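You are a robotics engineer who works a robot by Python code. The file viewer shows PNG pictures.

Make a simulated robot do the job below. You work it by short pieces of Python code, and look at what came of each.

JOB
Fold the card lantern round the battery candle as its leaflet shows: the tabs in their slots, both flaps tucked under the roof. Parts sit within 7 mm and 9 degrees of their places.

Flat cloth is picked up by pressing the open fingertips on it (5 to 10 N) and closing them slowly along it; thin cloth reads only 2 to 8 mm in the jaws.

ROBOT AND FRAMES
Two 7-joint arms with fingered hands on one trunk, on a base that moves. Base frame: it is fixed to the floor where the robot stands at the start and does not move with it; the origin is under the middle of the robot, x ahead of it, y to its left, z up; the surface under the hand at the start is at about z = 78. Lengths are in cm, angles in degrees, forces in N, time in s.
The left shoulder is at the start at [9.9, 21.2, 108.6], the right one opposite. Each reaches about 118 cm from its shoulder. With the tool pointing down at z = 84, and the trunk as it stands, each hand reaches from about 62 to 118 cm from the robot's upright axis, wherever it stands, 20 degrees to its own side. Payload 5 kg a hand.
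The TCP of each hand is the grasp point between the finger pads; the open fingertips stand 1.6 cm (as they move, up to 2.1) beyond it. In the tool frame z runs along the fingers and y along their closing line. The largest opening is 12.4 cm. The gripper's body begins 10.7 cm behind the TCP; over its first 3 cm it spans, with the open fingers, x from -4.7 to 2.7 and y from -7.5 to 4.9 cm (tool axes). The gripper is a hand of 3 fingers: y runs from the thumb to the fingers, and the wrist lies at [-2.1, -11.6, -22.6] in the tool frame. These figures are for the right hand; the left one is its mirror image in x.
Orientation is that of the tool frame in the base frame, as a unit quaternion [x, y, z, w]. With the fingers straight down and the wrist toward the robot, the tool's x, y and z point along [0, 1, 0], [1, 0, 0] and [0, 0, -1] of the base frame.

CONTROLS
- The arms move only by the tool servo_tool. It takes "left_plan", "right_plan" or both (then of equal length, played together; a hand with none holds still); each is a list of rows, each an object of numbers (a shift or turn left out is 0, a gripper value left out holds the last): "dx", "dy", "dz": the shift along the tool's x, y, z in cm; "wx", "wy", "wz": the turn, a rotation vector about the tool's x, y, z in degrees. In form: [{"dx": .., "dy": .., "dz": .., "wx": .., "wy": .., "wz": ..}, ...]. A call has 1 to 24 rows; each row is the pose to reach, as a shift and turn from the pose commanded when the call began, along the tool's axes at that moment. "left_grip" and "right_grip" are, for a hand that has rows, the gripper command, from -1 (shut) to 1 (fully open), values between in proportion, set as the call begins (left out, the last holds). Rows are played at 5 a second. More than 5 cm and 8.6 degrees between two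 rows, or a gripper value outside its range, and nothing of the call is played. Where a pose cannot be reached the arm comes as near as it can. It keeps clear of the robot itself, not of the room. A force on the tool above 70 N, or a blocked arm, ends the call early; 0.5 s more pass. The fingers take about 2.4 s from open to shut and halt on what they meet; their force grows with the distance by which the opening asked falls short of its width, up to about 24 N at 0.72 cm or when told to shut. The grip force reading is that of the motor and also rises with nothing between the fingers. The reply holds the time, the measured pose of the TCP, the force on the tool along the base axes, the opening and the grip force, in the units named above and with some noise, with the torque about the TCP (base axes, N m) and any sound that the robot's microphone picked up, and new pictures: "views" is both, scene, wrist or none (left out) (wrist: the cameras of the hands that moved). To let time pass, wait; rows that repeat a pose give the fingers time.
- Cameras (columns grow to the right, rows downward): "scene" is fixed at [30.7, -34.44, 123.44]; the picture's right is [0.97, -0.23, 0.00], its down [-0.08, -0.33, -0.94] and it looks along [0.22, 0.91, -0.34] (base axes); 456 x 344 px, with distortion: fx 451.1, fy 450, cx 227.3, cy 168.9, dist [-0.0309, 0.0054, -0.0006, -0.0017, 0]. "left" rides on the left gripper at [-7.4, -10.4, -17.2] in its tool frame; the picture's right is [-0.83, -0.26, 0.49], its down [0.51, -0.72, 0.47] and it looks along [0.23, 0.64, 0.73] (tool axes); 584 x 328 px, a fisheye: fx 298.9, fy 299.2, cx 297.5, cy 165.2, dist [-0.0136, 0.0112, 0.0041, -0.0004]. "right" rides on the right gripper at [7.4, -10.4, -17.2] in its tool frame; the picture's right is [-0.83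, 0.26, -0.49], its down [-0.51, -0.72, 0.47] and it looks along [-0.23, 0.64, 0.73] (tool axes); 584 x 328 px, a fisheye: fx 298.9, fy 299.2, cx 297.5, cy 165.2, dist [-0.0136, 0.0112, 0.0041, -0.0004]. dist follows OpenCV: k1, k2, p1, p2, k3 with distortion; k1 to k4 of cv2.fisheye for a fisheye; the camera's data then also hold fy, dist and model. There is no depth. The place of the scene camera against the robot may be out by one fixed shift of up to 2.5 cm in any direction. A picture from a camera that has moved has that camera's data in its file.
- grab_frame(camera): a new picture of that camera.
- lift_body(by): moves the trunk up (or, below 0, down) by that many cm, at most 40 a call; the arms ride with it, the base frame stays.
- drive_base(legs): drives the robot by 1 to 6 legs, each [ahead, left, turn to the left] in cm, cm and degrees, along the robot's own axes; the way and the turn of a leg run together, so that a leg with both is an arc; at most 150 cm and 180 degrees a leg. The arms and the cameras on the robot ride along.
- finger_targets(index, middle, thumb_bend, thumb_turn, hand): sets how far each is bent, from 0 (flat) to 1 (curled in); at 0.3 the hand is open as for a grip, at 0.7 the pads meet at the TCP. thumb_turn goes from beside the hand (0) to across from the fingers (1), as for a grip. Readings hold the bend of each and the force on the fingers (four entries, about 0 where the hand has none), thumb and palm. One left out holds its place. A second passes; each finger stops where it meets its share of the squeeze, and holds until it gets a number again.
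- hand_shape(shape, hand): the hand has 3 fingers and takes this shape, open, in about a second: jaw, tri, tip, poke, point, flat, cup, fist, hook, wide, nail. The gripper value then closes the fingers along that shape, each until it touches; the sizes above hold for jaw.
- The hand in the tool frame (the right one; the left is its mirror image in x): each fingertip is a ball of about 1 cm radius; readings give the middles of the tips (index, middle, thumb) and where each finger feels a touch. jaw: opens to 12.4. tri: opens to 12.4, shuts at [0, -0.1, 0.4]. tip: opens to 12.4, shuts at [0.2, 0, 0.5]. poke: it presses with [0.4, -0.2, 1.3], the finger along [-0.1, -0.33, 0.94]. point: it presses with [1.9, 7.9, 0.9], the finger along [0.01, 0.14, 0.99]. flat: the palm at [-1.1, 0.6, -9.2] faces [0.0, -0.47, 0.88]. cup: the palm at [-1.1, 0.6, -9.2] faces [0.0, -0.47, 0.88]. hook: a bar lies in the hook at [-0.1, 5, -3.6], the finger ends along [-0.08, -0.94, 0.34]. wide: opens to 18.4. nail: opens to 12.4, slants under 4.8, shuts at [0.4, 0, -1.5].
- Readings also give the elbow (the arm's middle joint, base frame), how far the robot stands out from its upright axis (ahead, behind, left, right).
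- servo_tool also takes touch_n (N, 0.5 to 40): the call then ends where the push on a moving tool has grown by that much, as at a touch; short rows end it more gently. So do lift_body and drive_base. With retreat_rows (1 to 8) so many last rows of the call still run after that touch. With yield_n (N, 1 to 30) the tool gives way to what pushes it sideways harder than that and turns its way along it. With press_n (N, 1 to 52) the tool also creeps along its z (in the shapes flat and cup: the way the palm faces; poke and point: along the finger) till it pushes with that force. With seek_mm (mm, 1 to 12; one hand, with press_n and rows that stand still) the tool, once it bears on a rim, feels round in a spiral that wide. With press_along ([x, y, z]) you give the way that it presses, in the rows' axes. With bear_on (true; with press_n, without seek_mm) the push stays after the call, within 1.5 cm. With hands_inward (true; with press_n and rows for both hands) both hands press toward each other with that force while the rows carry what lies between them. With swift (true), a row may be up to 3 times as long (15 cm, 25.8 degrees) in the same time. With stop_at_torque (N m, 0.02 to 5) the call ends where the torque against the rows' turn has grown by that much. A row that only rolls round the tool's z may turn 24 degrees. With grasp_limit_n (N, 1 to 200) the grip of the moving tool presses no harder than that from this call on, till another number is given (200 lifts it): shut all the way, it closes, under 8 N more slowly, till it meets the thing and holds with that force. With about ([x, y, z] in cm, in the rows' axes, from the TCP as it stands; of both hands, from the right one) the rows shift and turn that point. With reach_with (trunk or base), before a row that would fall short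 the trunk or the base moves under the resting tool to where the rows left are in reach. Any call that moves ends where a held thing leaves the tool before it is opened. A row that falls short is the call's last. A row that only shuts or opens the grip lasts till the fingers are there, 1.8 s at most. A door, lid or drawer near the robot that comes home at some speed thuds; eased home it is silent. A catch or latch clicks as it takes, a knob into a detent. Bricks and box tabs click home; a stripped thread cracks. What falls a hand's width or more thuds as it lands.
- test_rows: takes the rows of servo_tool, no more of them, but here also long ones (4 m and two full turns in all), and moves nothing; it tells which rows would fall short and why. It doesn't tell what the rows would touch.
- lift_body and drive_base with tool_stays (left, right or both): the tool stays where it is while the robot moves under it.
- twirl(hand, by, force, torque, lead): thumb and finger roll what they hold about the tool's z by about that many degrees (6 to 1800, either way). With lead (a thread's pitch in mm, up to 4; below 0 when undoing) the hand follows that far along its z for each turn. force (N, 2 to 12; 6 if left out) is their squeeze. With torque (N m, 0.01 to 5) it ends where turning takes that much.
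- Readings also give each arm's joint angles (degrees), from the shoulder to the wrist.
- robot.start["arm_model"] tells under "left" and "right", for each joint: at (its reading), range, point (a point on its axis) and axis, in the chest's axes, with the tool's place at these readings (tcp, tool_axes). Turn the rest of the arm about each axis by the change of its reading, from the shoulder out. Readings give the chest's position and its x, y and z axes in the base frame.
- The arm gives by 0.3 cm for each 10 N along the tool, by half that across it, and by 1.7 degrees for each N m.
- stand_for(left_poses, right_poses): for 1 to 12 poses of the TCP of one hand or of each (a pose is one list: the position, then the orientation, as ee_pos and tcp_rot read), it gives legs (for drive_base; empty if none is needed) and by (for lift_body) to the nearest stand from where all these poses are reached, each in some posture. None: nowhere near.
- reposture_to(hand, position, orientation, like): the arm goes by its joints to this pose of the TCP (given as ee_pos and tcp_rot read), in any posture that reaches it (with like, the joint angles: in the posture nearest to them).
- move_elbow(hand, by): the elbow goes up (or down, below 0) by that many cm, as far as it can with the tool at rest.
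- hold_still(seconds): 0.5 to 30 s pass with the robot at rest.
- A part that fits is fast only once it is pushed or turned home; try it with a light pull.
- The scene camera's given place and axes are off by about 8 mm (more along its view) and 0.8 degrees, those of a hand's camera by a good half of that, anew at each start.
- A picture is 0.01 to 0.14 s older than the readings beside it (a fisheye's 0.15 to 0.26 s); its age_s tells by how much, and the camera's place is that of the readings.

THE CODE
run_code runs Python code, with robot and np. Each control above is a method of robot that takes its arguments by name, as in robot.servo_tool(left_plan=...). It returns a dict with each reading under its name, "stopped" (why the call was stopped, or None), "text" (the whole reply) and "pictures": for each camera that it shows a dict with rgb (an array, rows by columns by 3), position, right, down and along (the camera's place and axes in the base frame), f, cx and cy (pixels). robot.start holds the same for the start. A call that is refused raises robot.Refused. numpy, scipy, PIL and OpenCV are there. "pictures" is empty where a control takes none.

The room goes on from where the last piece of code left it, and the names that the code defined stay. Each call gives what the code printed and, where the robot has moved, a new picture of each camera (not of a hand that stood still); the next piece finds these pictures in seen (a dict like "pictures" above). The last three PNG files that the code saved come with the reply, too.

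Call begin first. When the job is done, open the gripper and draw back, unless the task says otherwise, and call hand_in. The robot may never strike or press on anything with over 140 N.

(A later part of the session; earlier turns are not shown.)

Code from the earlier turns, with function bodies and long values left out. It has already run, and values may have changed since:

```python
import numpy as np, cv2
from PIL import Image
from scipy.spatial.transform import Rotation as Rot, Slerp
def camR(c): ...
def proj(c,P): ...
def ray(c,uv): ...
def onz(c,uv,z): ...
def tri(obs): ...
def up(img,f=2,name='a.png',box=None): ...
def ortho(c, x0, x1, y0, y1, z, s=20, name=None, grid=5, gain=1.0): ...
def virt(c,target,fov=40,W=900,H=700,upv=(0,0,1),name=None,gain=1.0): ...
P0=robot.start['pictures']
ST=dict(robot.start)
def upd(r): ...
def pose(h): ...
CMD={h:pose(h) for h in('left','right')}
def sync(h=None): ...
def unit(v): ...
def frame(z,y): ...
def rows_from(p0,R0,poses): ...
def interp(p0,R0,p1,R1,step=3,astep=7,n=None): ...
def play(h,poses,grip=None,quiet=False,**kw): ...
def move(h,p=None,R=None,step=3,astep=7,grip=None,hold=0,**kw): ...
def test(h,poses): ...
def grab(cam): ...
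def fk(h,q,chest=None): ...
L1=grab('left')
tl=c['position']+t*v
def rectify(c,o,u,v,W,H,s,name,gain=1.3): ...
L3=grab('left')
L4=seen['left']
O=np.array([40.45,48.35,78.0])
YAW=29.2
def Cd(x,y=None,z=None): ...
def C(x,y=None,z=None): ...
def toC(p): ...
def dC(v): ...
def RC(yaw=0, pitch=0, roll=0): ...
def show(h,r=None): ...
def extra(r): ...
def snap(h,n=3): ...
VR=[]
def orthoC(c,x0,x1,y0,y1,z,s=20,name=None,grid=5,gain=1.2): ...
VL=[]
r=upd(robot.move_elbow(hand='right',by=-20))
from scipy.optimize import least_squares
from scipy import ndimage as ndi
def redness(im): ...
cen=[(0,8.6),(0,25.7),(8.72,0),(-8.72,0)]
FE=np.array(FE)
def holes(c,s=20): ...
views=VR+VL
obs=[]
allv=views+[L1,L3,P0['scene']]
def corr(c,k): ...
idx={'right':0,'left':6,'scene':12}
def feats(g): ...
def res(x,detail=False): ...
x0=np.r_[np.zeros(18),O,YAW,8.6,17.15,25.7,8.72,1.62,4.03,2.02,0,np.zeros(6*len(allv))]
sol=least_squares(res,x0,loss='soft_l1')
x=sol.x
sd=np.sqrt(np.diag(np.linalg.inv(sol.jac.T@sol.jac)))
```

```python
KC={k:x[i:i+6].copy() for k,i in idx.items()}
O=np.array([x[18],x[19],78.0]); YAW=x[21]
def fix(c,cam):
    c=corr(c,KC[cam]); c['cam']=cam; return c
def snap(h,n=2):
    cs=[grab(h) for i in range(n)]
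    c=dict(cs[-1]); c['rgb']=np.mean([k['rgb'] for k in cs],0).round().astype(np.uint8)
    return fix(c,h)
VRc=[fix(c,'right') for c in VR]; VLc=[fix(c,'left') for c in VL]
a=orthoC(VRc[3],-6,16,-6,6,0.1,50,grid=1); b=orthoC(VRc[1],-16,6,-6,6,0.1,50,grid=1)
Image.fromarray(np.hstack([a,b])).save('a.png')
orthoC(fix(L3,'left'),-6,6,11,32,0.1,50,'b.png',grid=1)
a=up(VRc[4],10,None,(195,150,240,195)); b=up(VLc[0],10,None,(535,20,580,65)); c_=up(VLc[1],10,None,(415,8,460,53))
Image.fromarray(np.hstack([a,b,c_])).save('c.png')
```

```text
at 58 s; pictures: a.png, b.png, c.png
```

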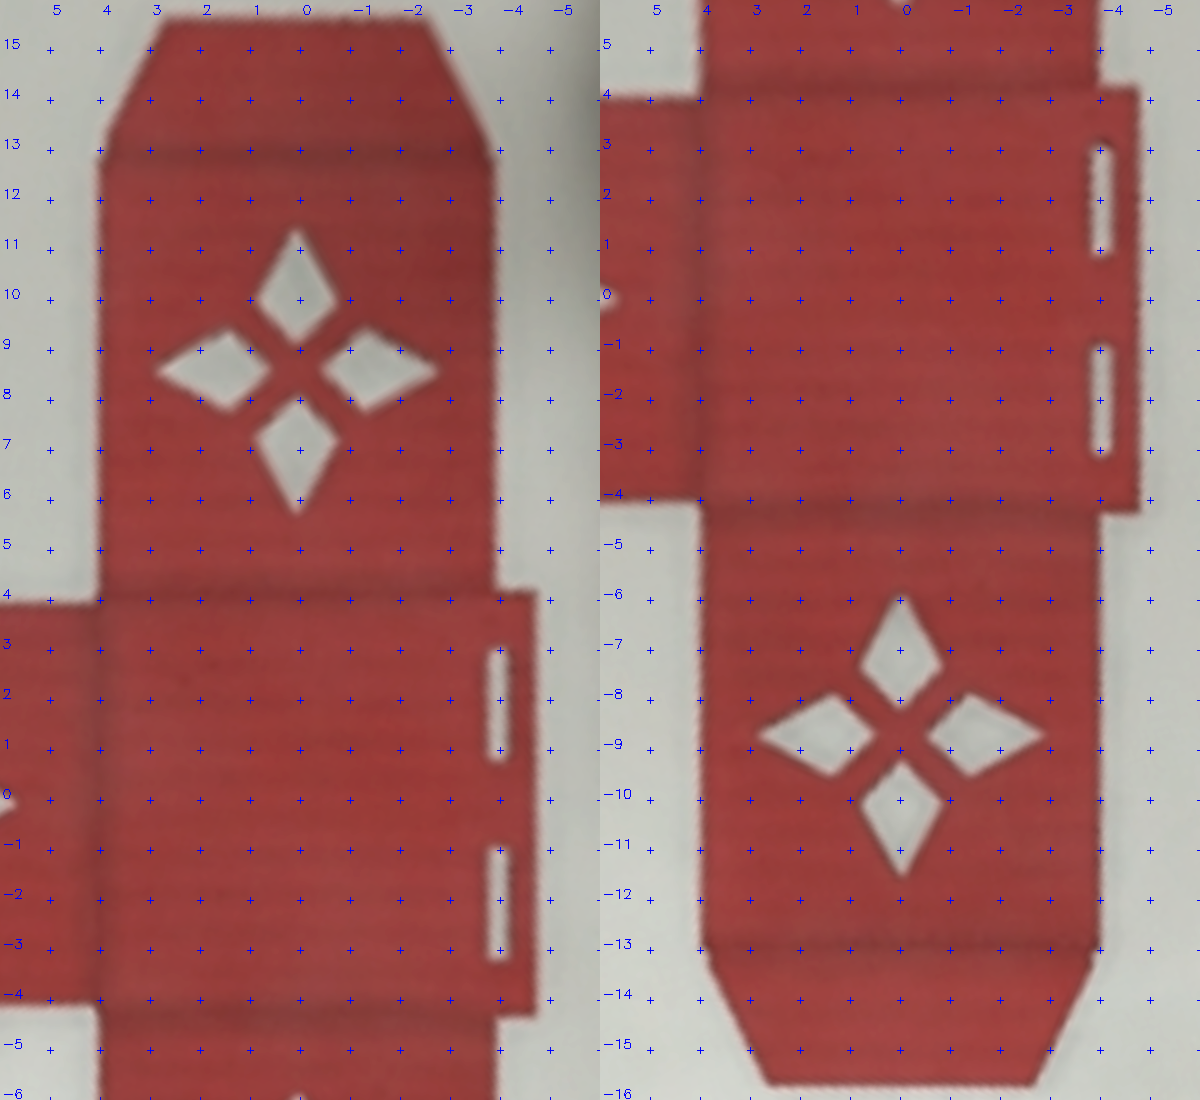

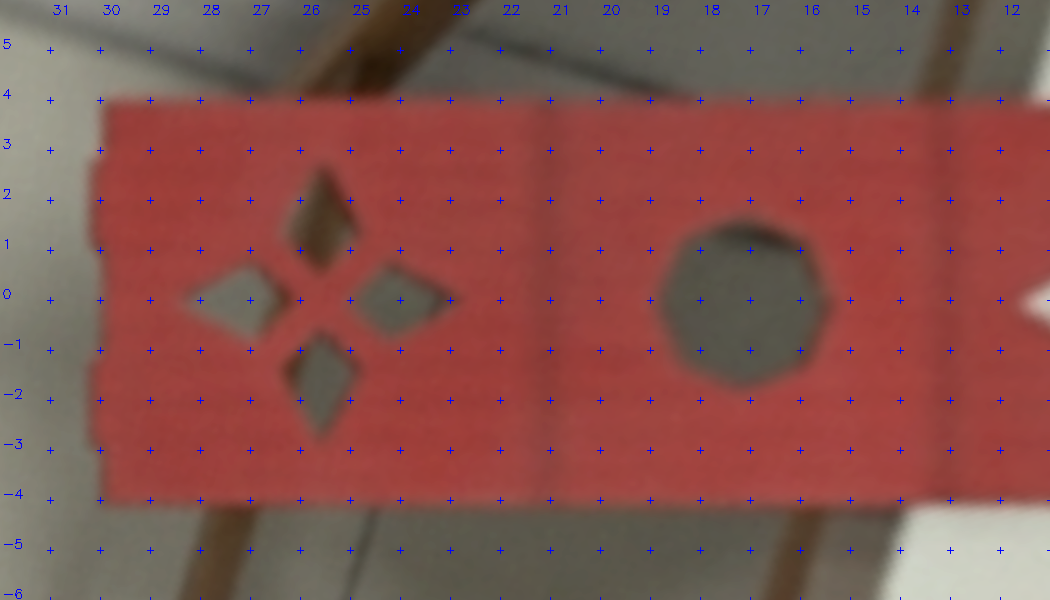

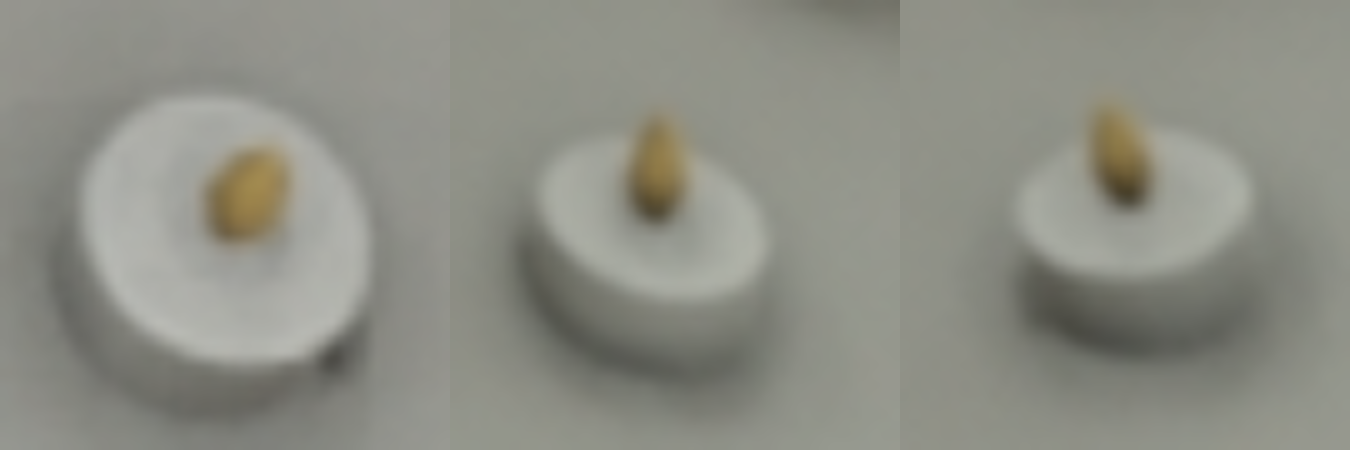

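```python
P,e=tri([(VRc[4],(217.1,172.5)),(VLc[0],(554.7,41.0)),(VLc[1],(438.0,27.5))]); cand=toC(P); print(cand,e)
print(toC(onz(VRc[4],(227.5,185),78.7))-cand, toC(onz(VLc[1],(428.5,39),78.7))-cand)
a=orthoC(VRc[4],0,8,-23,-15,cand[2],60,grid=1); b=orthoC(fix(P0['right'],'right'),0,8,-23,-15,cand[2],60,grid=1)
Image.fromarray(np.hstack([a,b])).save('a.png')
for nm,p in dict(cup=(50,12,78),leafL=(60,62.2,78),leafR=(68.9,21.3,78),leafTop=tl,corner=(18.8,55.6,78),edge=(60,64.3,78),bar=(58,16,78)).items(): print(nm,toC(p))
```

```text
[  3.81 -19.56   1.57] [array([ 0.5, -0.8]), array([-0.1,  0.4]), array([ 0.5, -0. ])]
[-0.4  -1.93 -0.87] [ 1.22  2.06 -0.87]
cup [ -9.02 -36.28   0.  ]
leafL [24.16  2.7   0.  ]
leafR [ 12.02 -37.36   0.  ]
leafTop [38.26 -1.51 26.18]
corner [-15.04  17.     0.  ]
edge [25.18  4.53  0.  ]
bar [ -0.08 -36.68   0.  ]
at 58 s; pictures: a.png
```

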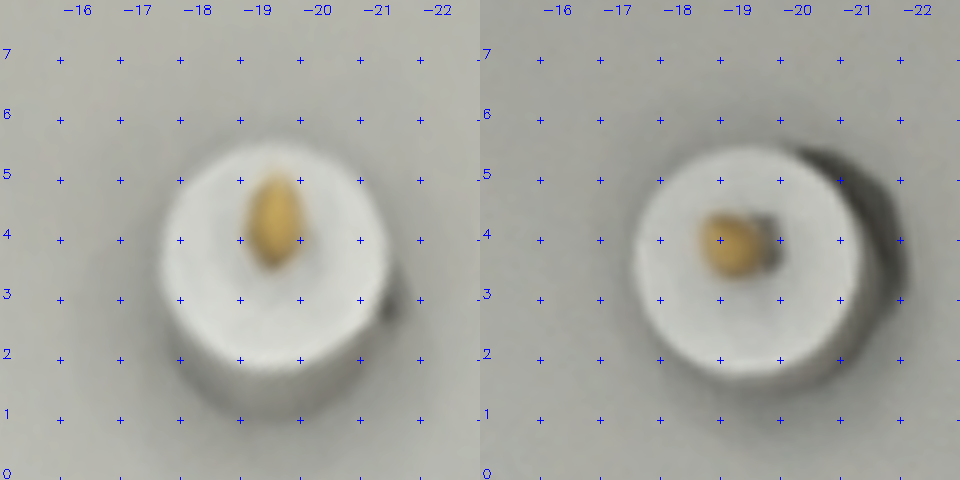

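```python
cand=np.array([3.72,-19.52,1.6])
def tips(h):
    p,R=pose(h); return np.array([toC(p+R.apply(t)) for t in ST[h+'_fingertips']])
r=move('right',C(3.72,-19.22,9),RC(0),grip=0.05,hold=5)
print(ST['right_fingertips'],ST['right_bend']); print(tips('right')); print(toC(ST['right_elbow']))
```

```text
right t 59.7 pC [  3.69 -19.14   9.17] z [ 0. -0. -1.] y [1. 0. 0.] F [-0.56  0.43 -0.5 ] w 6.3 ff [0.0, 0.1, 0.0, 0.0, 0.1, 0.0] q [ 75  37 -40 104  33 -86  41] stop None
[[0.76, 4.31, 0.49], [-1.49, 4.17, 0.45], [0.06, -4.31, 0.43]] [0.49, 0.49, 0.5, 1.0]
[[  8.   -18.37   8.68]
 [  7.86 -20.62   8.73]
 [ -0.62 -19.08   8.74]]
[-39.3  -48.26  15.77]
at 60 s; pictures: scene, right
```

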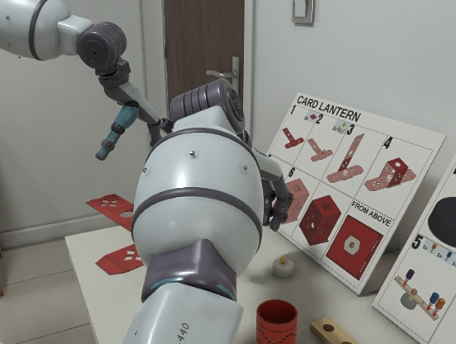

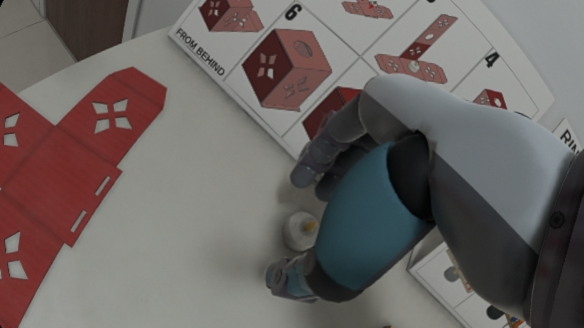

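```python
r=upd(robot.move_elbow(hand='right',by=6)); extra(r)
r=move('right',C(3.72,-19.22,2.6),step=2,hold=2)
r=move('right',C(3.72,-19.22,1.0),step=0.12,touch_n=2.0)
print(tips('right')); print(toC(ST['right_elbow']))
```

```text
right t 62.2 pC [  3.64 -19.28   2.69] z [-0. -0. -1.] y [ 1.  0. -0.] F [ 0.66 -0.25 -0.1 ] w 6.32 ff [0.0, 0.0, 0.0, 0.0, 0.0, 0.0] q [ 79  43 -55 102  35 -75  49] stop None
   >> stopped in row 13 (right hand): the force on the tool changed by as much as was asked; the commanded pose now lies on the row's line, as far along as the tool got
  off by 0.61 cm 0.1 deg
right t 65.3 pC [  3.69 -19.27   1.61] z [-0. -0. -1.] y [ 1.  0. -0.] F [ 0.22 -0.01 -0.4 ] w 6.5 ff [0.1, 0.0, 0.0, 0.0, 0.0, 0.0] q [ 78  42 -56 102  34 -74  49] stop stopped in row 13 (right hand): the force on the tool changed by as much as was asked; the commanded pose now lies on the row's line, as far along as the tool got
[[  8.   -18.5    1.11]
 [  7.86 -20.75   1.15]
 [ -0.62 -19.21   1.19]]
[-39.51 -51.5   18.87]
at 65 s; pictures: scene, right
```

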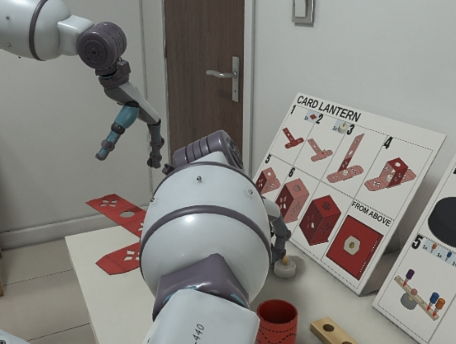

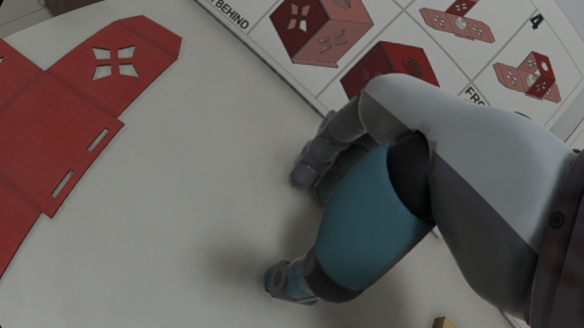

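```python
r=move('right',C(3.72,-19.22,1.68),RC(0),grip=-1,hold=8,grasp_limit_n=6)
print(ST['right_fingertips'],ST['right_grip_force']); print(tips('right'))
r=move('right',C(3.72,-19.22,6),step=0.8,hold=2)
print(ST['right_fingertips'],ST['right_grip_force']); 
Lc=snap('left')
```

```text
>> right_touch: [-, -, [0.47, -1.9, 1.76]]
right t 67.6 pC [  3.65 -19.31   1.66] z [-0. -0. -1.] y [ 1.  0. -0.] F [-0.63 -0.11  0.4 ] w 0.42 ff [0.1, 0.0, 0.1, 0.1, 0.7, 0.0] q [ 79  42 -56 102  34 -74  49] stop None
[[0.74, 0.79, 0.48], [-1.49, 1.31, 0.46], [0.04, -1.47, 0.45]] 0.1
[[  4.44 -18.57   1.18]
 [  4.96 -20.8    1.2 ]
 [  2.18 -19.27   1.21]]
right t 69.3 pC [  3.63 -19.21   5.97] z [ 0.  0. -1.] y [1. 0. 0.] F [-0.13  0.18  0.2 ] w 0.02 ff [0.0, 0.0, 0.0, 0.1, 0.0, 0.1] q [ 81  43 -54 104  36 -78  49] stop None
[[0.84, 0.59, 0.56], [-1.53, 0.48, 0.43], [0.02, -0.8, 0.25]] 6.1
at 69 s; pictures: scene, right
```

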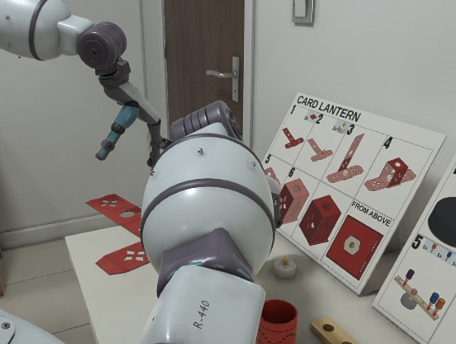

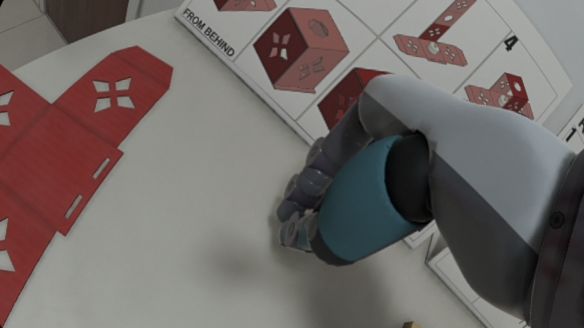

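```python
sc=fix(seen['scene'],'scene')
print(toC(onz(sc,(285,263),79.6)), toC(onz(fix(P0['scene'],'scene'),(252,264),79.6)))
print(proj(sc,C(cand)), sc['position'], P0['scene']['position'])
up(Lc,2,'a.png'); up(sc,3,'b.png');
```

```text
[  8.46 -23.52   1.6 ] [  3.8  -19.61   1.6 ]
[251.32 263.97] [ 31.05 -34.99 124.04] [ 30.7  -34.44 123.44]
at 69 s; pictures: a.png, b.png
```

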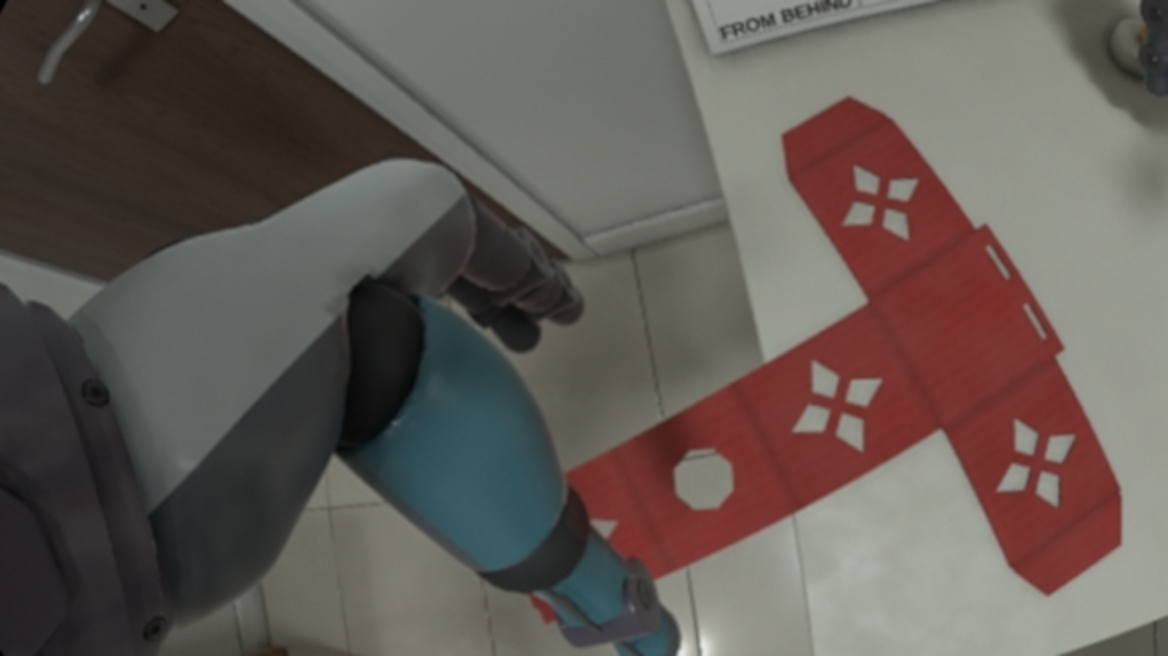

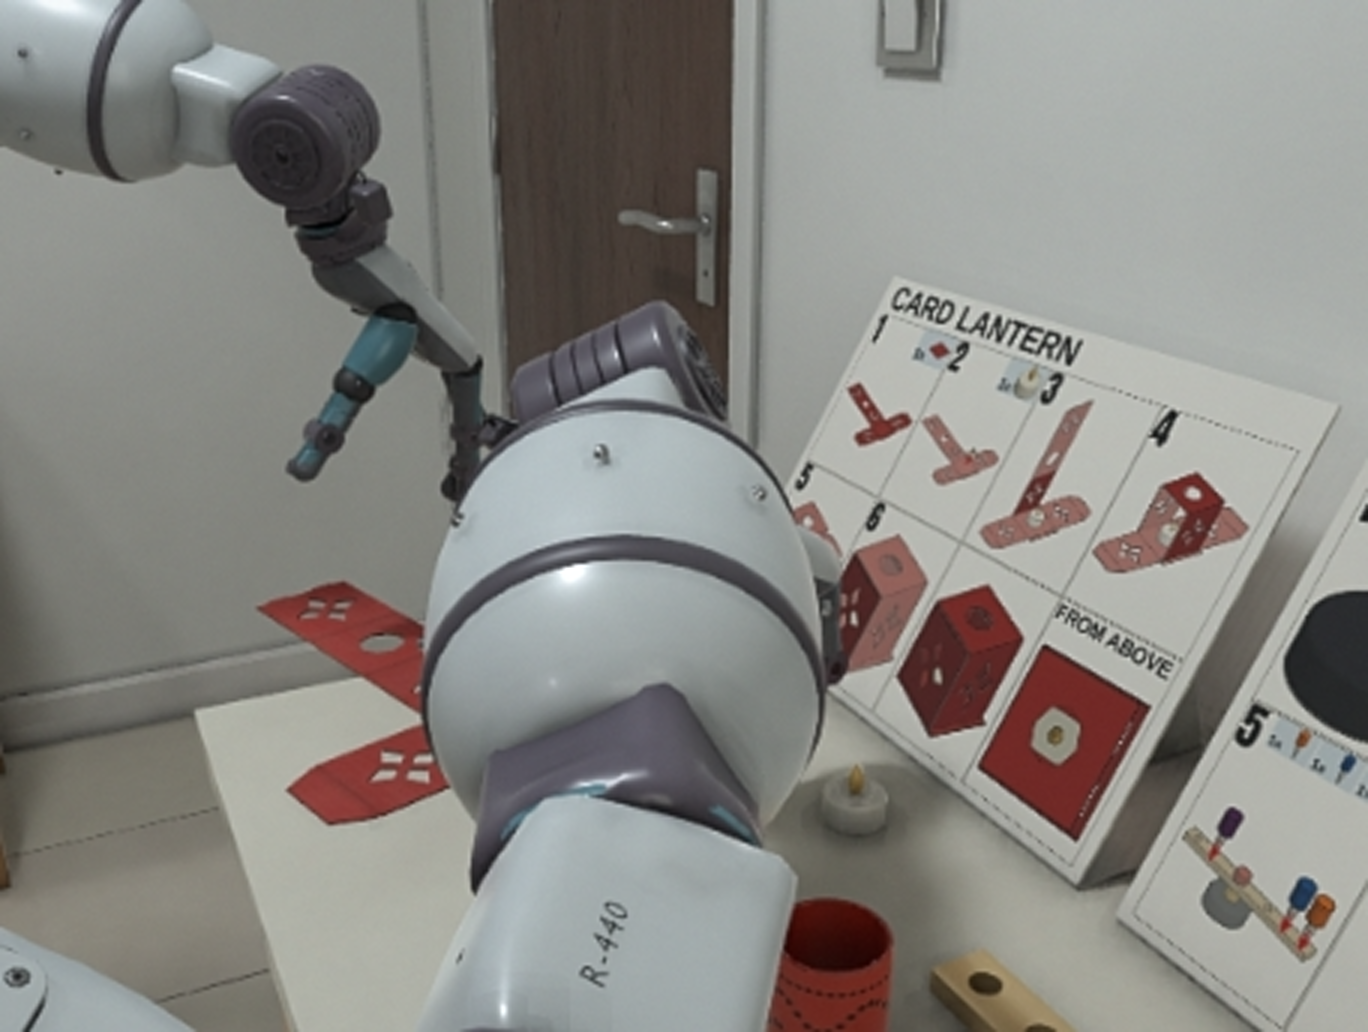

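```python
r=move('right',C(2,-29,9),RC(0),grip=0.05,hold=5)
Rc=snap('right'); Lc=snap('left')
a=orthoC(Rc,4,13,-28,-19,1.6,60,grid=1); b=orthoC(Lc,4,13,-28,-19,1.6,60,grid=1)
Image.fromarray(np.hstack([a,b])).save('a.png')
```

```text
right t 71.2 pC [  1.62 -29.05   8.97] z [-0. -0. -1.] y [ 1.  0. -0.] F [ 0.52 -0.29  0.3 ] w 6.47 ff [0.1, 0.1, 0.0, 0.0, 0.0, 0.1] q [ 79  53 -50 106  44 -74  44] stop None
at 71 s; pictures: scene, right, a.png
```

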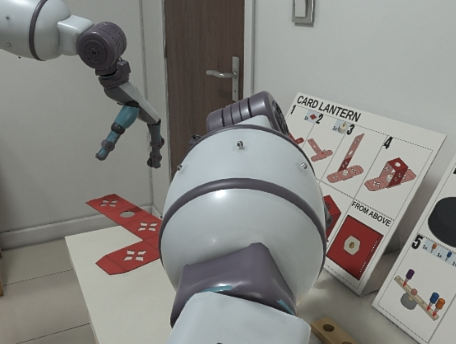

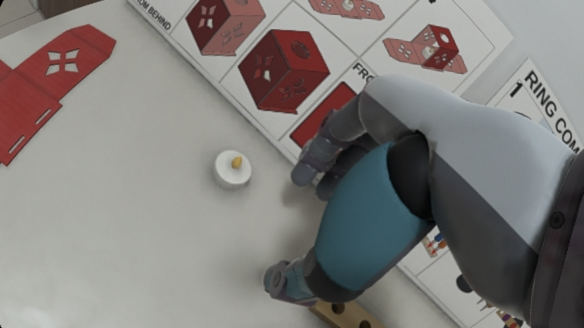

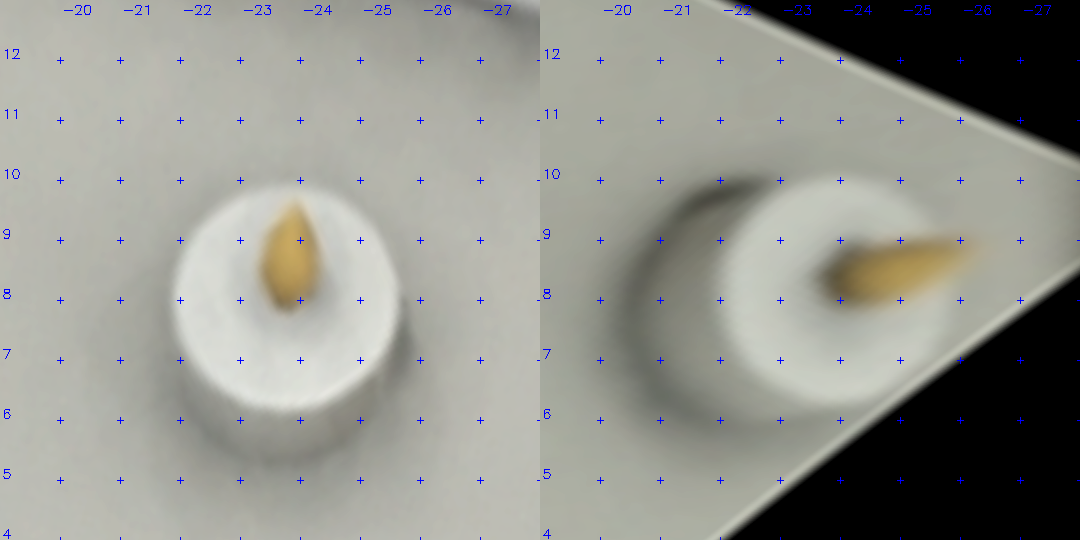

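```python
r=move('right',C(8.08,-23.5,7),RC(0),hold=3)
Rc=snap('right'); Lc=snap('left')
a=orthoC(Rc,4,13,-28,-19,1.6,60,grid=1); b=orthoC(Lc,4,13,-28,-19,1.6,60,grid=1)
Image.fromarray(np.hstack([a,b])).save('a.png')
```

```text
right t 72.5 pC [  7.8  -23.53   7.17] z [-0. -0. -1.] y [ 1.  0. -0.] F [ 0.25 -0.37  1.  ] w 6.47 ff [0.1, 0.1, 0.0, 0.1, 0.0, 0.0] q [ 83  43 -52  96  40 -74  43] stop None
at 73 s; pictures: scene, right, a.png
```

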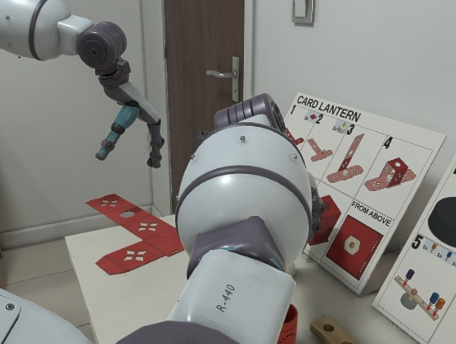

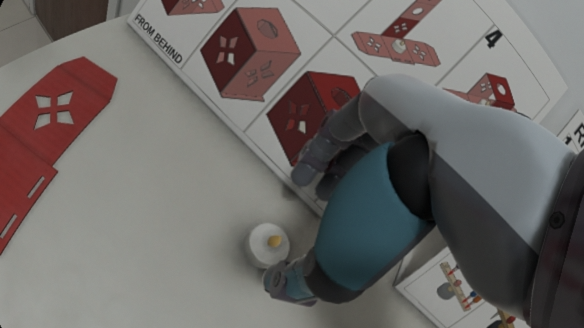

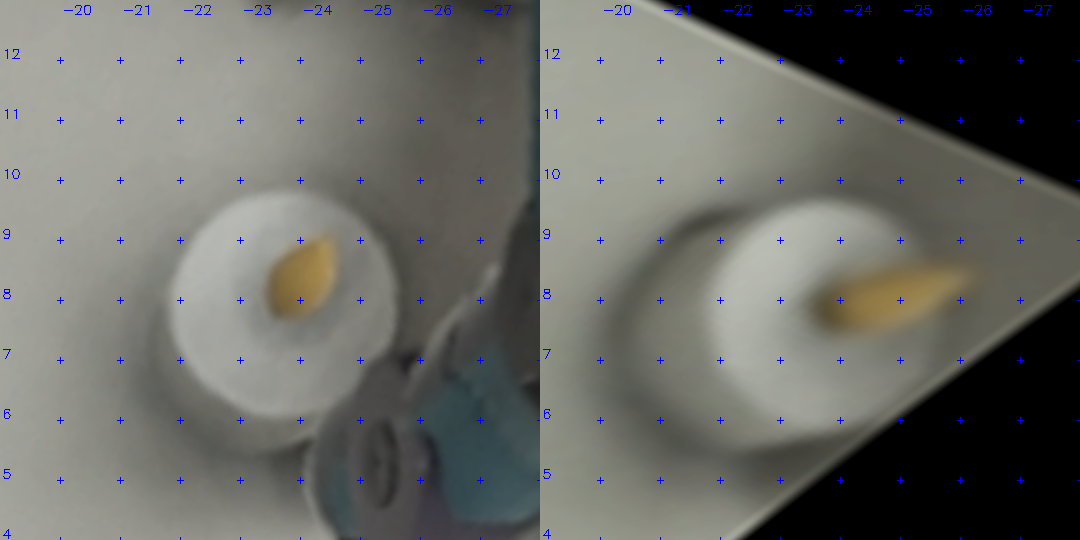

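```python
A=[]
for i in range(10):
    r=upd(robot.hold_still(seconds=0.5))
    row=[]
    for h in('left','right'):
        p,R=pose(h); row+=list(toC(p))+list(np.degrees((R*CMD[h][1].inv()).as_rotvec()))
    A.append(row+list(ST['robot x, y, heading']))
A=np.array(A); print(A); print(A.std(0)); print(toC(CMD['left'][0]),toC(CMD['right'][0]))
```

```text
[[  2.02  18.02  13.04  -0.29  -0.02   0.32   7.81 -23.51   7.15  -0.06  -0.1    0.03 -26.61  10.44  29.  ]
 [  2.02  18.02  13.03  -0.29  -0.02   0.32   7.81 -23.51   7.14  -0.16  -0.04   0.03 -26.61  10.44  29.  ]
 [  2.03  18.02  13.03  -0.29  -0.02   0.32   7.82 -23.5    7.14  -0.1    0.06   0.03 -26.61  10.44  29.  ]
 [  2.03  18.02  13.03  -0.29  -0.02   0.32   7.82 -23.5    7.14  -0.1    0.06   0.03 -26.61  10.44  29.  ]
 [  2.03  18.01  13.03  -0.15   0.     0.19   7.82 -23.5    7.14  -0.1    0.06   0.03 -26.61  10.44  29.  ]
 [  2.03  18.01  13.03  -0.15   0.     0.19   7.82 -23.5    7.14  -0.1    0.06   0.03 -26.61  10.44  29.  ]
 [  2.03  18.01  13.03  -0.15   0.     0.19   7.82 -23.5    7.14  -0.16  -0.04   0.03 -26.61  10.44  29.  ]
 [  2.03  18.02  13.03  -0.29  -0.02   0.32   7.82 -23.5    7.14  -0.16  -0.04   0.03 -26.61  10.44  29.  ]
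 [  2.03  18.02  13.03  -0.29  -0.02   0.32   7.82 -23.5    7.14  -0.16  -0.04   0.03 -26.61  10.44  29.  ]
 [  2.02  18.02  13.03  -0.15   0.     0.19   7.82 -23.5    7.14  -0.16  -0.04   0.03 -26.61  10.44  29.  ]]
[0.01 0.   0.   0.07 0.01 0.06 0.   0.   0.   0.04 0.06 0.   0.   0.   0.  ]
[ 2.32 18.12 13.  ] [  8.08 -23.5    7.  ]
at 78 s; pictures: scene
```

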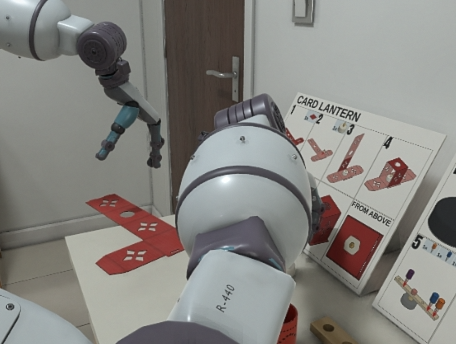

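```python
sync('right')
r=move('right',C(7.95,-23.42,1.65),RC(0),step=1.5,hold=2)
r=move('right',grip=-1,hold=8,grasp_limit_n=6)
print(ST['right_fingertips'],ST['right_grip_force']); print(tips('right'))
```

```text
>> right_touch: [-, -, [0.52, -4.84, 1.62]]
right t 78.9 pC [  8.21 -23.37   1.67] z [ 0.01  0.   -1.  ] y [1.   0.   0.01] F [0.67 1.   0.4 ] w 6.48 ff [0.0, 0.1, 0.0, 0.0, 0.8, 0.0] q [ 80  42 -54  94  37 -69  43] stop None
   >> right_touch: [[0.62, 1.57, 0.44], [-1.11, 1.41, 0.63], [0.15, -2.17, 0.59]]
right t 81.1 pC [  8.23 -23.31   1.71] z [ 0.01  0.   -1.  ] y [1.   0.   0.01] F [-0.97 -0.72  3.1 ] w 2.7 ff [2.6, 3.4, 0.0, 0.0, 7.4, 0.1] q [ 80  42 -54  94  37 -70  43] stop None
[[0.84, 2.29, 0.51], [-1.68, 2.2, 0.54], [0.03, -2.81, 0.4]] 5.6
[[ 10.52 -22.46   1.21]
 [ 10.44 -24.98   1.18]
 [  5.42 -23.28   1.3 ]]
at 81 s; pictures: scene, right
```

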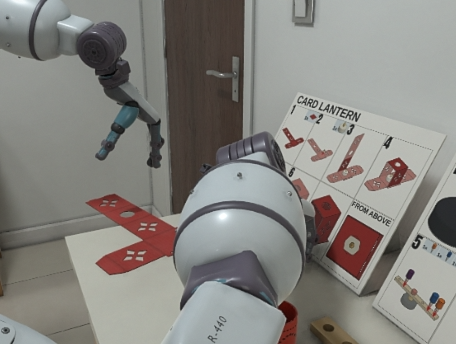

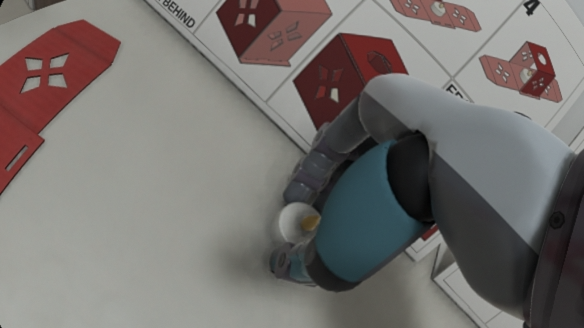

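```python
r=move('right',C(7.95,-23.42,6),step=1,hold=1)
r=move('right',C(0,0.3,3.5),step=2.5,hold=3)
Rc=snap('right'); Lc=snap('left')
print(ST['right_fingertips']); print(tips('right'))
a=orthoC(Rc,-6,6,-6,6,0.1,45,grid=1); b=orthoC(Lc,-6,6,-6,6,0.1,45,grid=1)
Image.fromarray(np.hstack([a,b])).save('a.png'); up(Lc,2,'b.png');
```

```text
>> right_touch: [[0.63, 1.55, 0.45], [-1.24, 1.5, 0.58], [-0.06, -2.09, 0.45]]
right t 82.7 pC [  8.36 -23.43   5.89] z [ 0.01  0.   -1.  ] y [1.   0.   0.01] F [-0.56  0.43 -0.1 ] w 2.68 ff [3.0, 3.1, 0.1, 0.0, 6.5, 0.1] q [ 82  43 -53  95  39 -73  43] stop None
   >> right_touch: [[0.6, 1.43, 0.5], [-1.07, 1.54, 0.46], [-0.05, -1.98, 0.31]]
right t 85.6 pC [0.27 0.11 3.35] z [ 0.01  0.   -1.  ] y [1.   0.   0.01] F [-1.17 -0.04 -0.4 ] w 2.81 ff [4.0, 3.9, 0.0, 0.1, 7.4, 0.0] q [ 81  25 -61 103  25 -87  60] stop None
[[0.87, 2.25, 0.38], [-1.57, 2.05, 0.56], [0.07, -2.81, 0.36]]
[[ 2.52  0.99  2.98]
 [ 2.32 -1.45  2.8 ]
 [-2.54  0.18  2.98]]
at 86 s; pictures: scene, right, a.png, b.png
```

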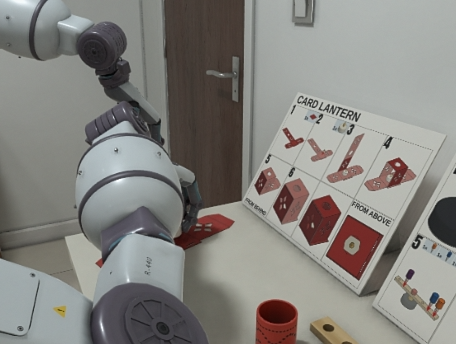

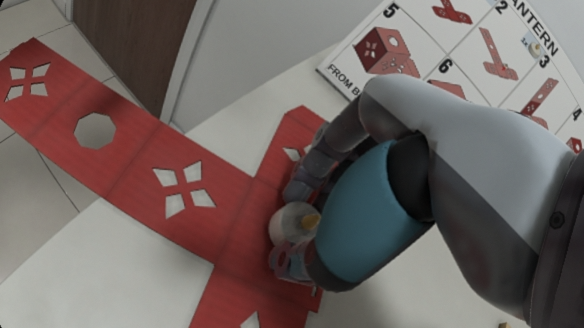

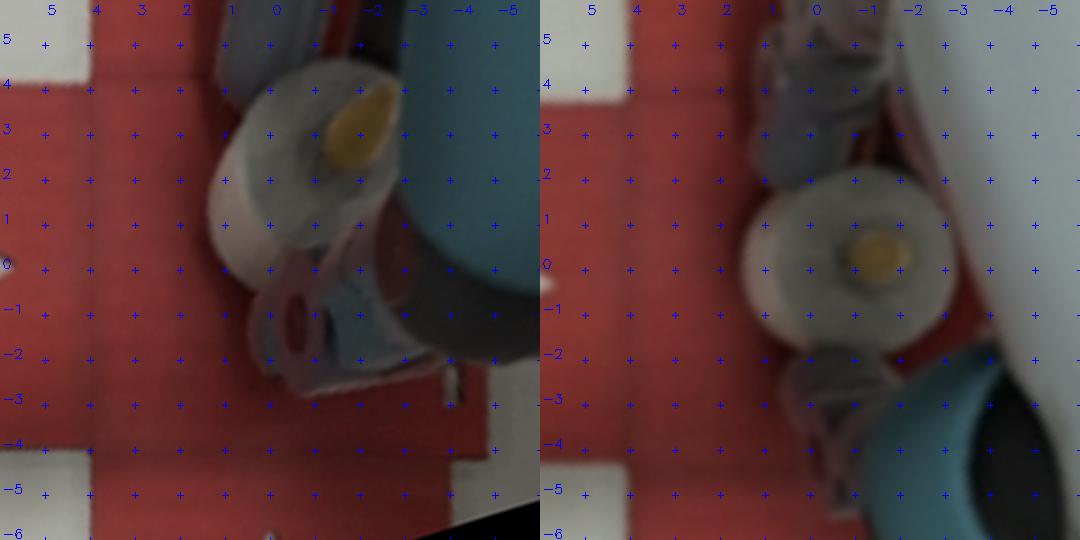

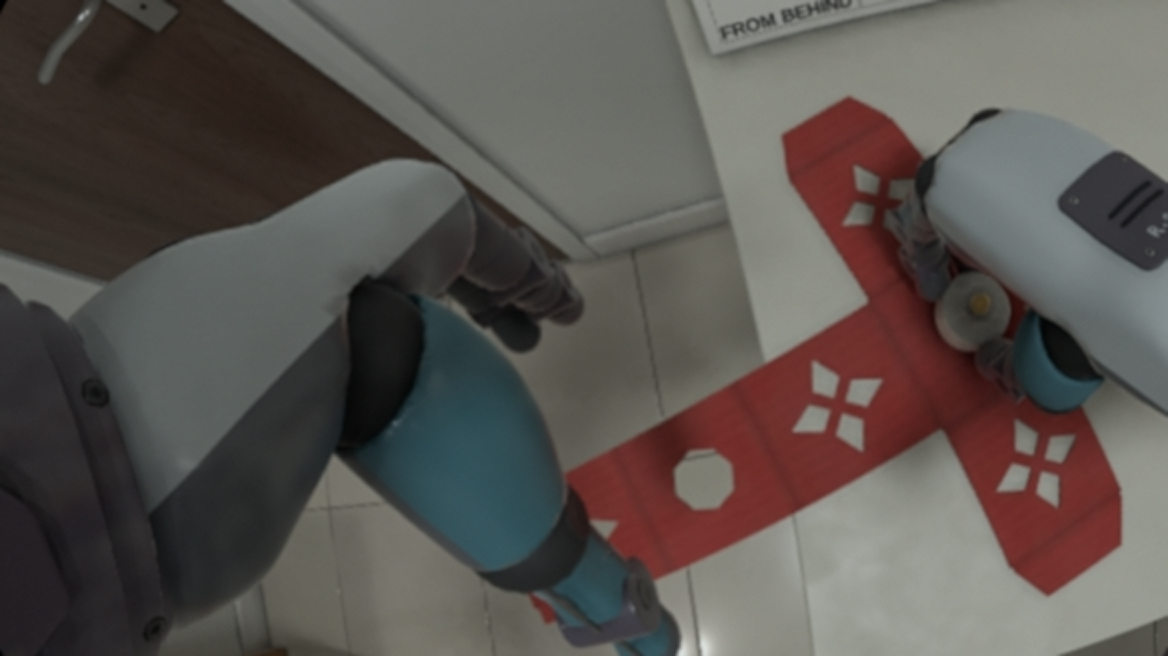

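```python
F3=np.c_[feats(x[22:29]),np.full(19,0.05)]
def loc(c):
    o,d=holes(c); ii=list(o); uv=np.array([o[i] for i in ii])
    f=lambda k: np.r_[(proj(corr(c,k),C(F3[ii]))-uv).ravel()/0.2,k/np.array([.2,.2,.2,.3,.3,.3])]
    s=least_squares(f,np.zeros(6),loss='cauchy'); print(len(ii),s.x); return corr(c,s.x)
Rl=loc(Rc); Ll=loc(Lc)
P,e=tri([(Rl,proj(Rc,C(2.55,-1.25,0.1))),(Ll,proj(Lc,C(0.2,-1.25,0.1)))]); print(toC(P),e)
a=orthoC(Rl,-4,4,-4,4,toC(P)[2],60,grid=1); b=orthoC(Ll,-4,4,-4,4,toC(P)[2],60,grid=1)
Image.fromarray(np.hstack([a,b])).save('a.png')
```

```text
9 [-0.08  0.04 -0.01  0.02 -0.03  0.14]
11 [-0.09 -0.15  0.01 -0.11  0.05  0.2 ]
[0.27 0.12 3.6 ] [array([1.9, 0.9]), array([-1.3,  0.7])]
at 86 s; pictures: a.png
```

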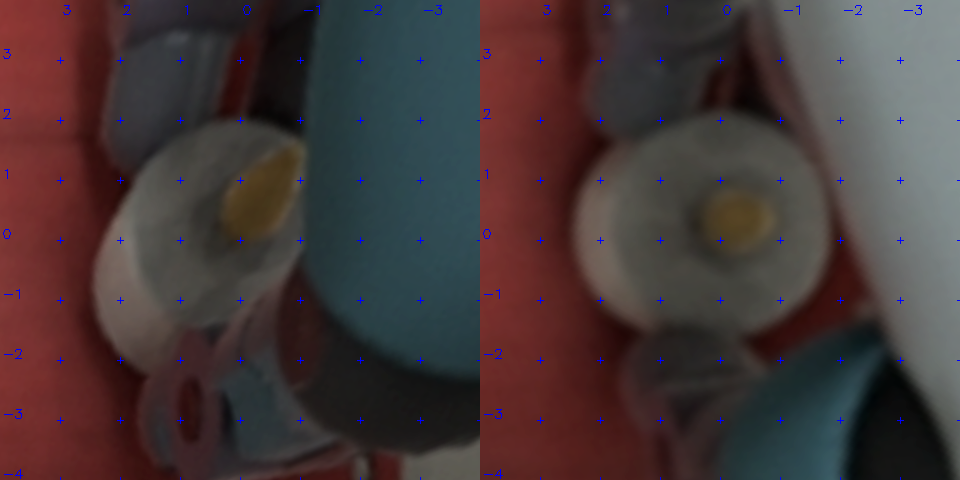

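```python
NV={'left':1.0,'right':1.0}
def sync(h=None):
    for k in ([h] if h else ['left','right']): CMD[k]=pose(k); NV[k]=1.0
def blend(h):
    p,R=pose(h); g=max(NV[h]/(NV[h]+1),0.12); NV[h]=NV[h]*(1-g)
    p0,R0=CMD[h]; CMD[h]=(p0+g*(p-p0),Rot.from_rotvec(g*(R*R0.inv()).as_rotvec())*R0)
def play(h,poses,grip=None,quiet=False,free=True,**kw):
    r=None
    for i in range(0,len(poses),24):
        ch=poses[i:i+24]; a={h+'_plan':rows_from(*CMD[h],ch)}
        if grip is not None: a[h+'_grip']=grip
        dist=np.linalg.norm(ch[-1][0]-CMD[h][0])
        r=upd(robot.servo_tool(**a,**kw))
        p,R=pose(h); pe=np.linalg.norm(p-ch[-1][0]); ae=np.degrees((R.inv()*ch[-1][1]).magnitude())
        if not quiet or r['stopped']: extra(r)
        if r['stopped'] or pe>0.9 or ae>2.5 or 'press_n' in kw or 'yield_n' in kw:
            sync(h)
            if not('press_n' in kw): print('  off by %.2f cm %.1f deg'%(pe,ae)); break
        else:
            CMD[h]=(np.array(ch[-1][0],float),ch[-1][1])
            if free and dist>2: blend(h)
    if not quiet: show(h)
    return r
def rel(h,d,**kw): return move(h,CMD[h][0]+Cd(d),**kw)
rel('right',[-0.2,0,-1.2],step=0.6,hold=1)
rel('right',[0,0,-0.9],step=0.1,touch_n=2)
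Lc=snap('left'); orthoC(loc(Lc),-5,5,-5,5,1.7,60,'a.png',grid=1);
```

```text
>> right_touch: [[0.65, 1.52, 0.45], [-1.12, 1.45, 0.47], [0.05, -1.94, 0.47]]
right t 86.6 pC [0.13 0.23 2.05] z [ 0.01  0.   -1.  ] y [1.   0.   0.01] F [-0.14 -0.04  0.2 ] w 2.81 ff [4.0, 3.9, 0.1, 0.0, 7.5, 0.1] q [ 81  26 -62 103  24 -86  61] stop None
   >> right_touch: [[0.58, 1.52, 0.51], [-1.11, 1.5, 0.5], [0.0, -1.92, 0.35]] | stopped in row 5 (right hand): the force on the tool changed by as much as was asked; the commanded pose now lies on the row's line, as far along as the tool got
  off by 0.56 cm 0.3 deg
right t 88.2 pC [0.05 0.43 1.89] z [ 0.01  0.   -1.  ] y [1.   0.   0.01] F [ 0.98 -0.09  0.7 ] w 2.82 ff [3.8, 4.1, 0.0, 0.0, 7.8, 0.0] q [ 81  26 -62 102  24 -86  61] stop stopped in row 5 (right hand): the force on the tool changed by as much as was asked; the commanded pose now lies on the row's line, as far along as the tool got
11 [-0.07 -0.14 -0.   -0.16  0.05  0.21]
at 88 s; pictures: scene, right, a.png
```

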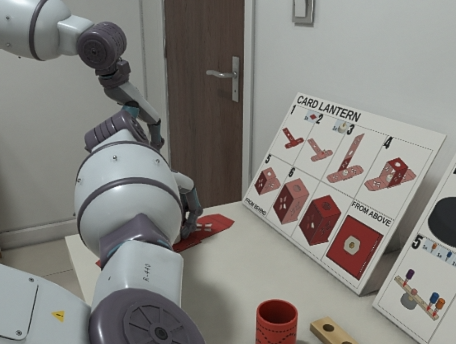

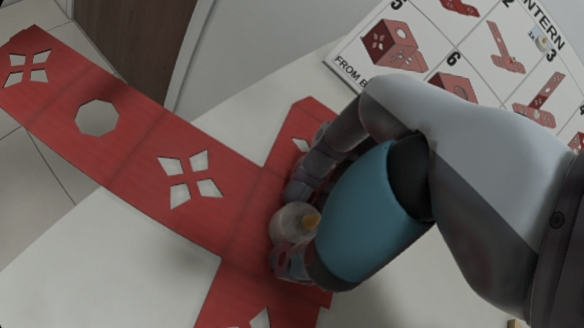

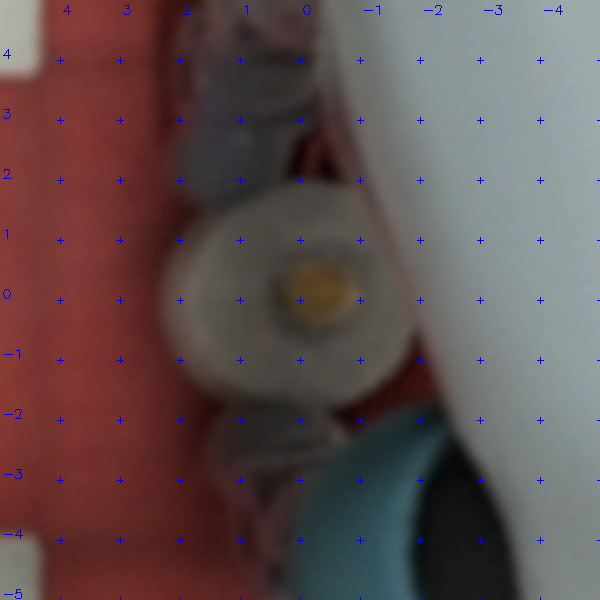

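```python
move('right',grip=0.0,hold=5)
rel('right',[0,0,6],step=1.2,hold=1)
move('right',C(-5,-8,10),RC(0),hold=2)
Rl=loc(snap('right')); Ll=loc(snap('left'))
a=orthoC(Rl,-5,5,-5,5,1.7,55,grid=1); b=orthoC(Ll,-5,5,-5,5,1.7,55,grid=1)
Image.fromarray(np.hstack([a,b])).save('a.png')
```

```text
right t 90.7 pC [0.06 0.43 1.87] z [ 0.01  0.   -1.  ] y [1.   0.   0.01] F [-0.56 -0.6  -0.1 ] w 6.15 ff [0.1, 0.0, 0.0, 0.0, 0.0, 0.0] q [ 81  26 -62 102  24 -86  61] stop None
right t 92.4 pC [-0.    0.32  8.05] z [ 0.01  0.   -1.  ] y [1.   0.   0.01] F [ 0.32 -0.86  0.2 ] w 6.15 ff [0.0, 0.1, 0.0, 0.1, 0.0, 0.0] q [ 84  25 -60 105  27 -91  60] stop None
right t 93.8 pC [-4.97 -8.07  9.78] z [ 0.   -0.01 -1.  ] y [ 1. -0.  0.] F [ 0.11 -0.63 -1.3 ] w 6.15 ff [0.0, 0.0, 0.0, 0.1, 0.0, 0.0] q [ 81  36 -56 117  32 -93  59] stop None
19 [ 0.09 -0.08 -0.27  0.02 -0.07  0.08]
15 [ 0.07 -0.2  -0.13 -0.11  0.02  0.12]
at 94 s; pictures: scene, right, a.png
```

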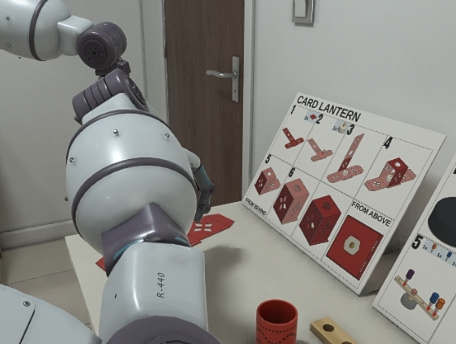

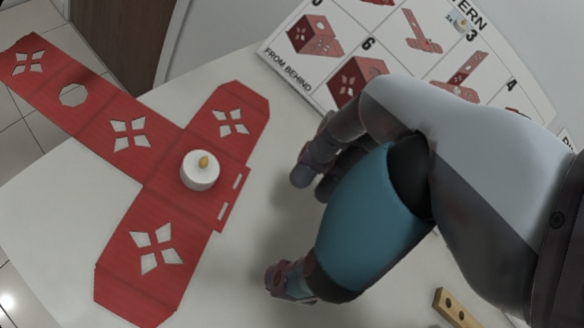

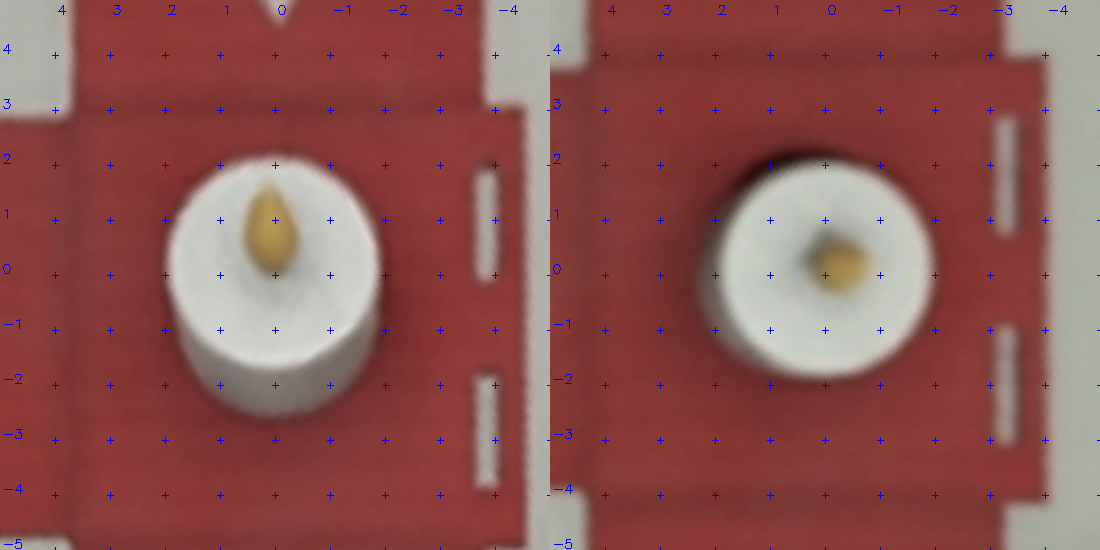

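```python
move('right',C(-12,-14,18),RC(20,25),hold=2)
move('left',C(6,16,16),RC(0),hold=2)
ims=[]
for sh in ['point','poke','flat','hook','nail','tip']:
    r=upd(robot.hand_shape(shape=sh,hand='left')); r=upd(robot.hold_still(seconds=0.5))
    print(sh,ST['left_fingertips'],ST['left_bend'])
    c=snap('right',1); v=virt(c,C(4,16,22),fov=50,W=450,H=450,gain=1.3); ims.append(v['rgb'])
Image.fromarray(np.vstack([np.hstack(ims[:3]),np.hstack(ims[3:])])).save('a.png')
```

```text
right t 95.6 pC [-12.04 -13.93  17.9 ] z [ 0.4   0.14 -0.91] y [0.85 0.31 0.42] F [-0.07  0.5  -0.2 ] w 6.15 ff [0.1, 0.0, 0.0, 0.1, 0.1, 0.1] q [ 71  59 -48 138  25 -63  54] stop None
left t 97.3 pC [ 5.87 16.02 16.03] z [-0.01 -0.   -1.  ] y [ 1.    0.01 -0.01] F [ 0.05  0.09 -0.3 ] w 12.38 ff [0.0, 0.0, 0.0, 0.0, 0.1, 0.0] q [-44 137  63 102  63 -56  72] stop None
point [[-1.89, 7.77, 0.0], [1.46, -0.92, -6.85], [-2.28, 3.72, -3.31]] [0.28, 1.0, 1.0, 0.86]
poke [[-0.39, 0.2, 0.4], [1.25, -0.43, -5.73], [-0.91, -0.38, -4.75]] [0.71, 0.93, 1.0, 1.0]
flat [[-1.53, 11.26, -2.32], [1.46, 13.08, -2.44], [-5.12, 6.9, -5.85]] [0.03, 0.0, 0.7, 0.0]
hook [[-1.06, 4.15, -2.0], [1.53, 4.7, -1.28], [-6.25, 5.89, -5.09]] [0.59, 0.52, 0.75, 0.13]
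nail [[0.02, 6.98, 0.38], [1.28, -0.38, -5.56], [-0.05, -7.34, 0.3]] [0.31, 0.93, 0.33, 0.97]
tip [[0.02, 6.98, 0.38], [1.28, -0.38, -5.56], [-0.05, -7.34, 0.3]] [0.31, 0.93, 0.33, 0.97]
at 108 s; pictures: scene, right, left, a.png
```

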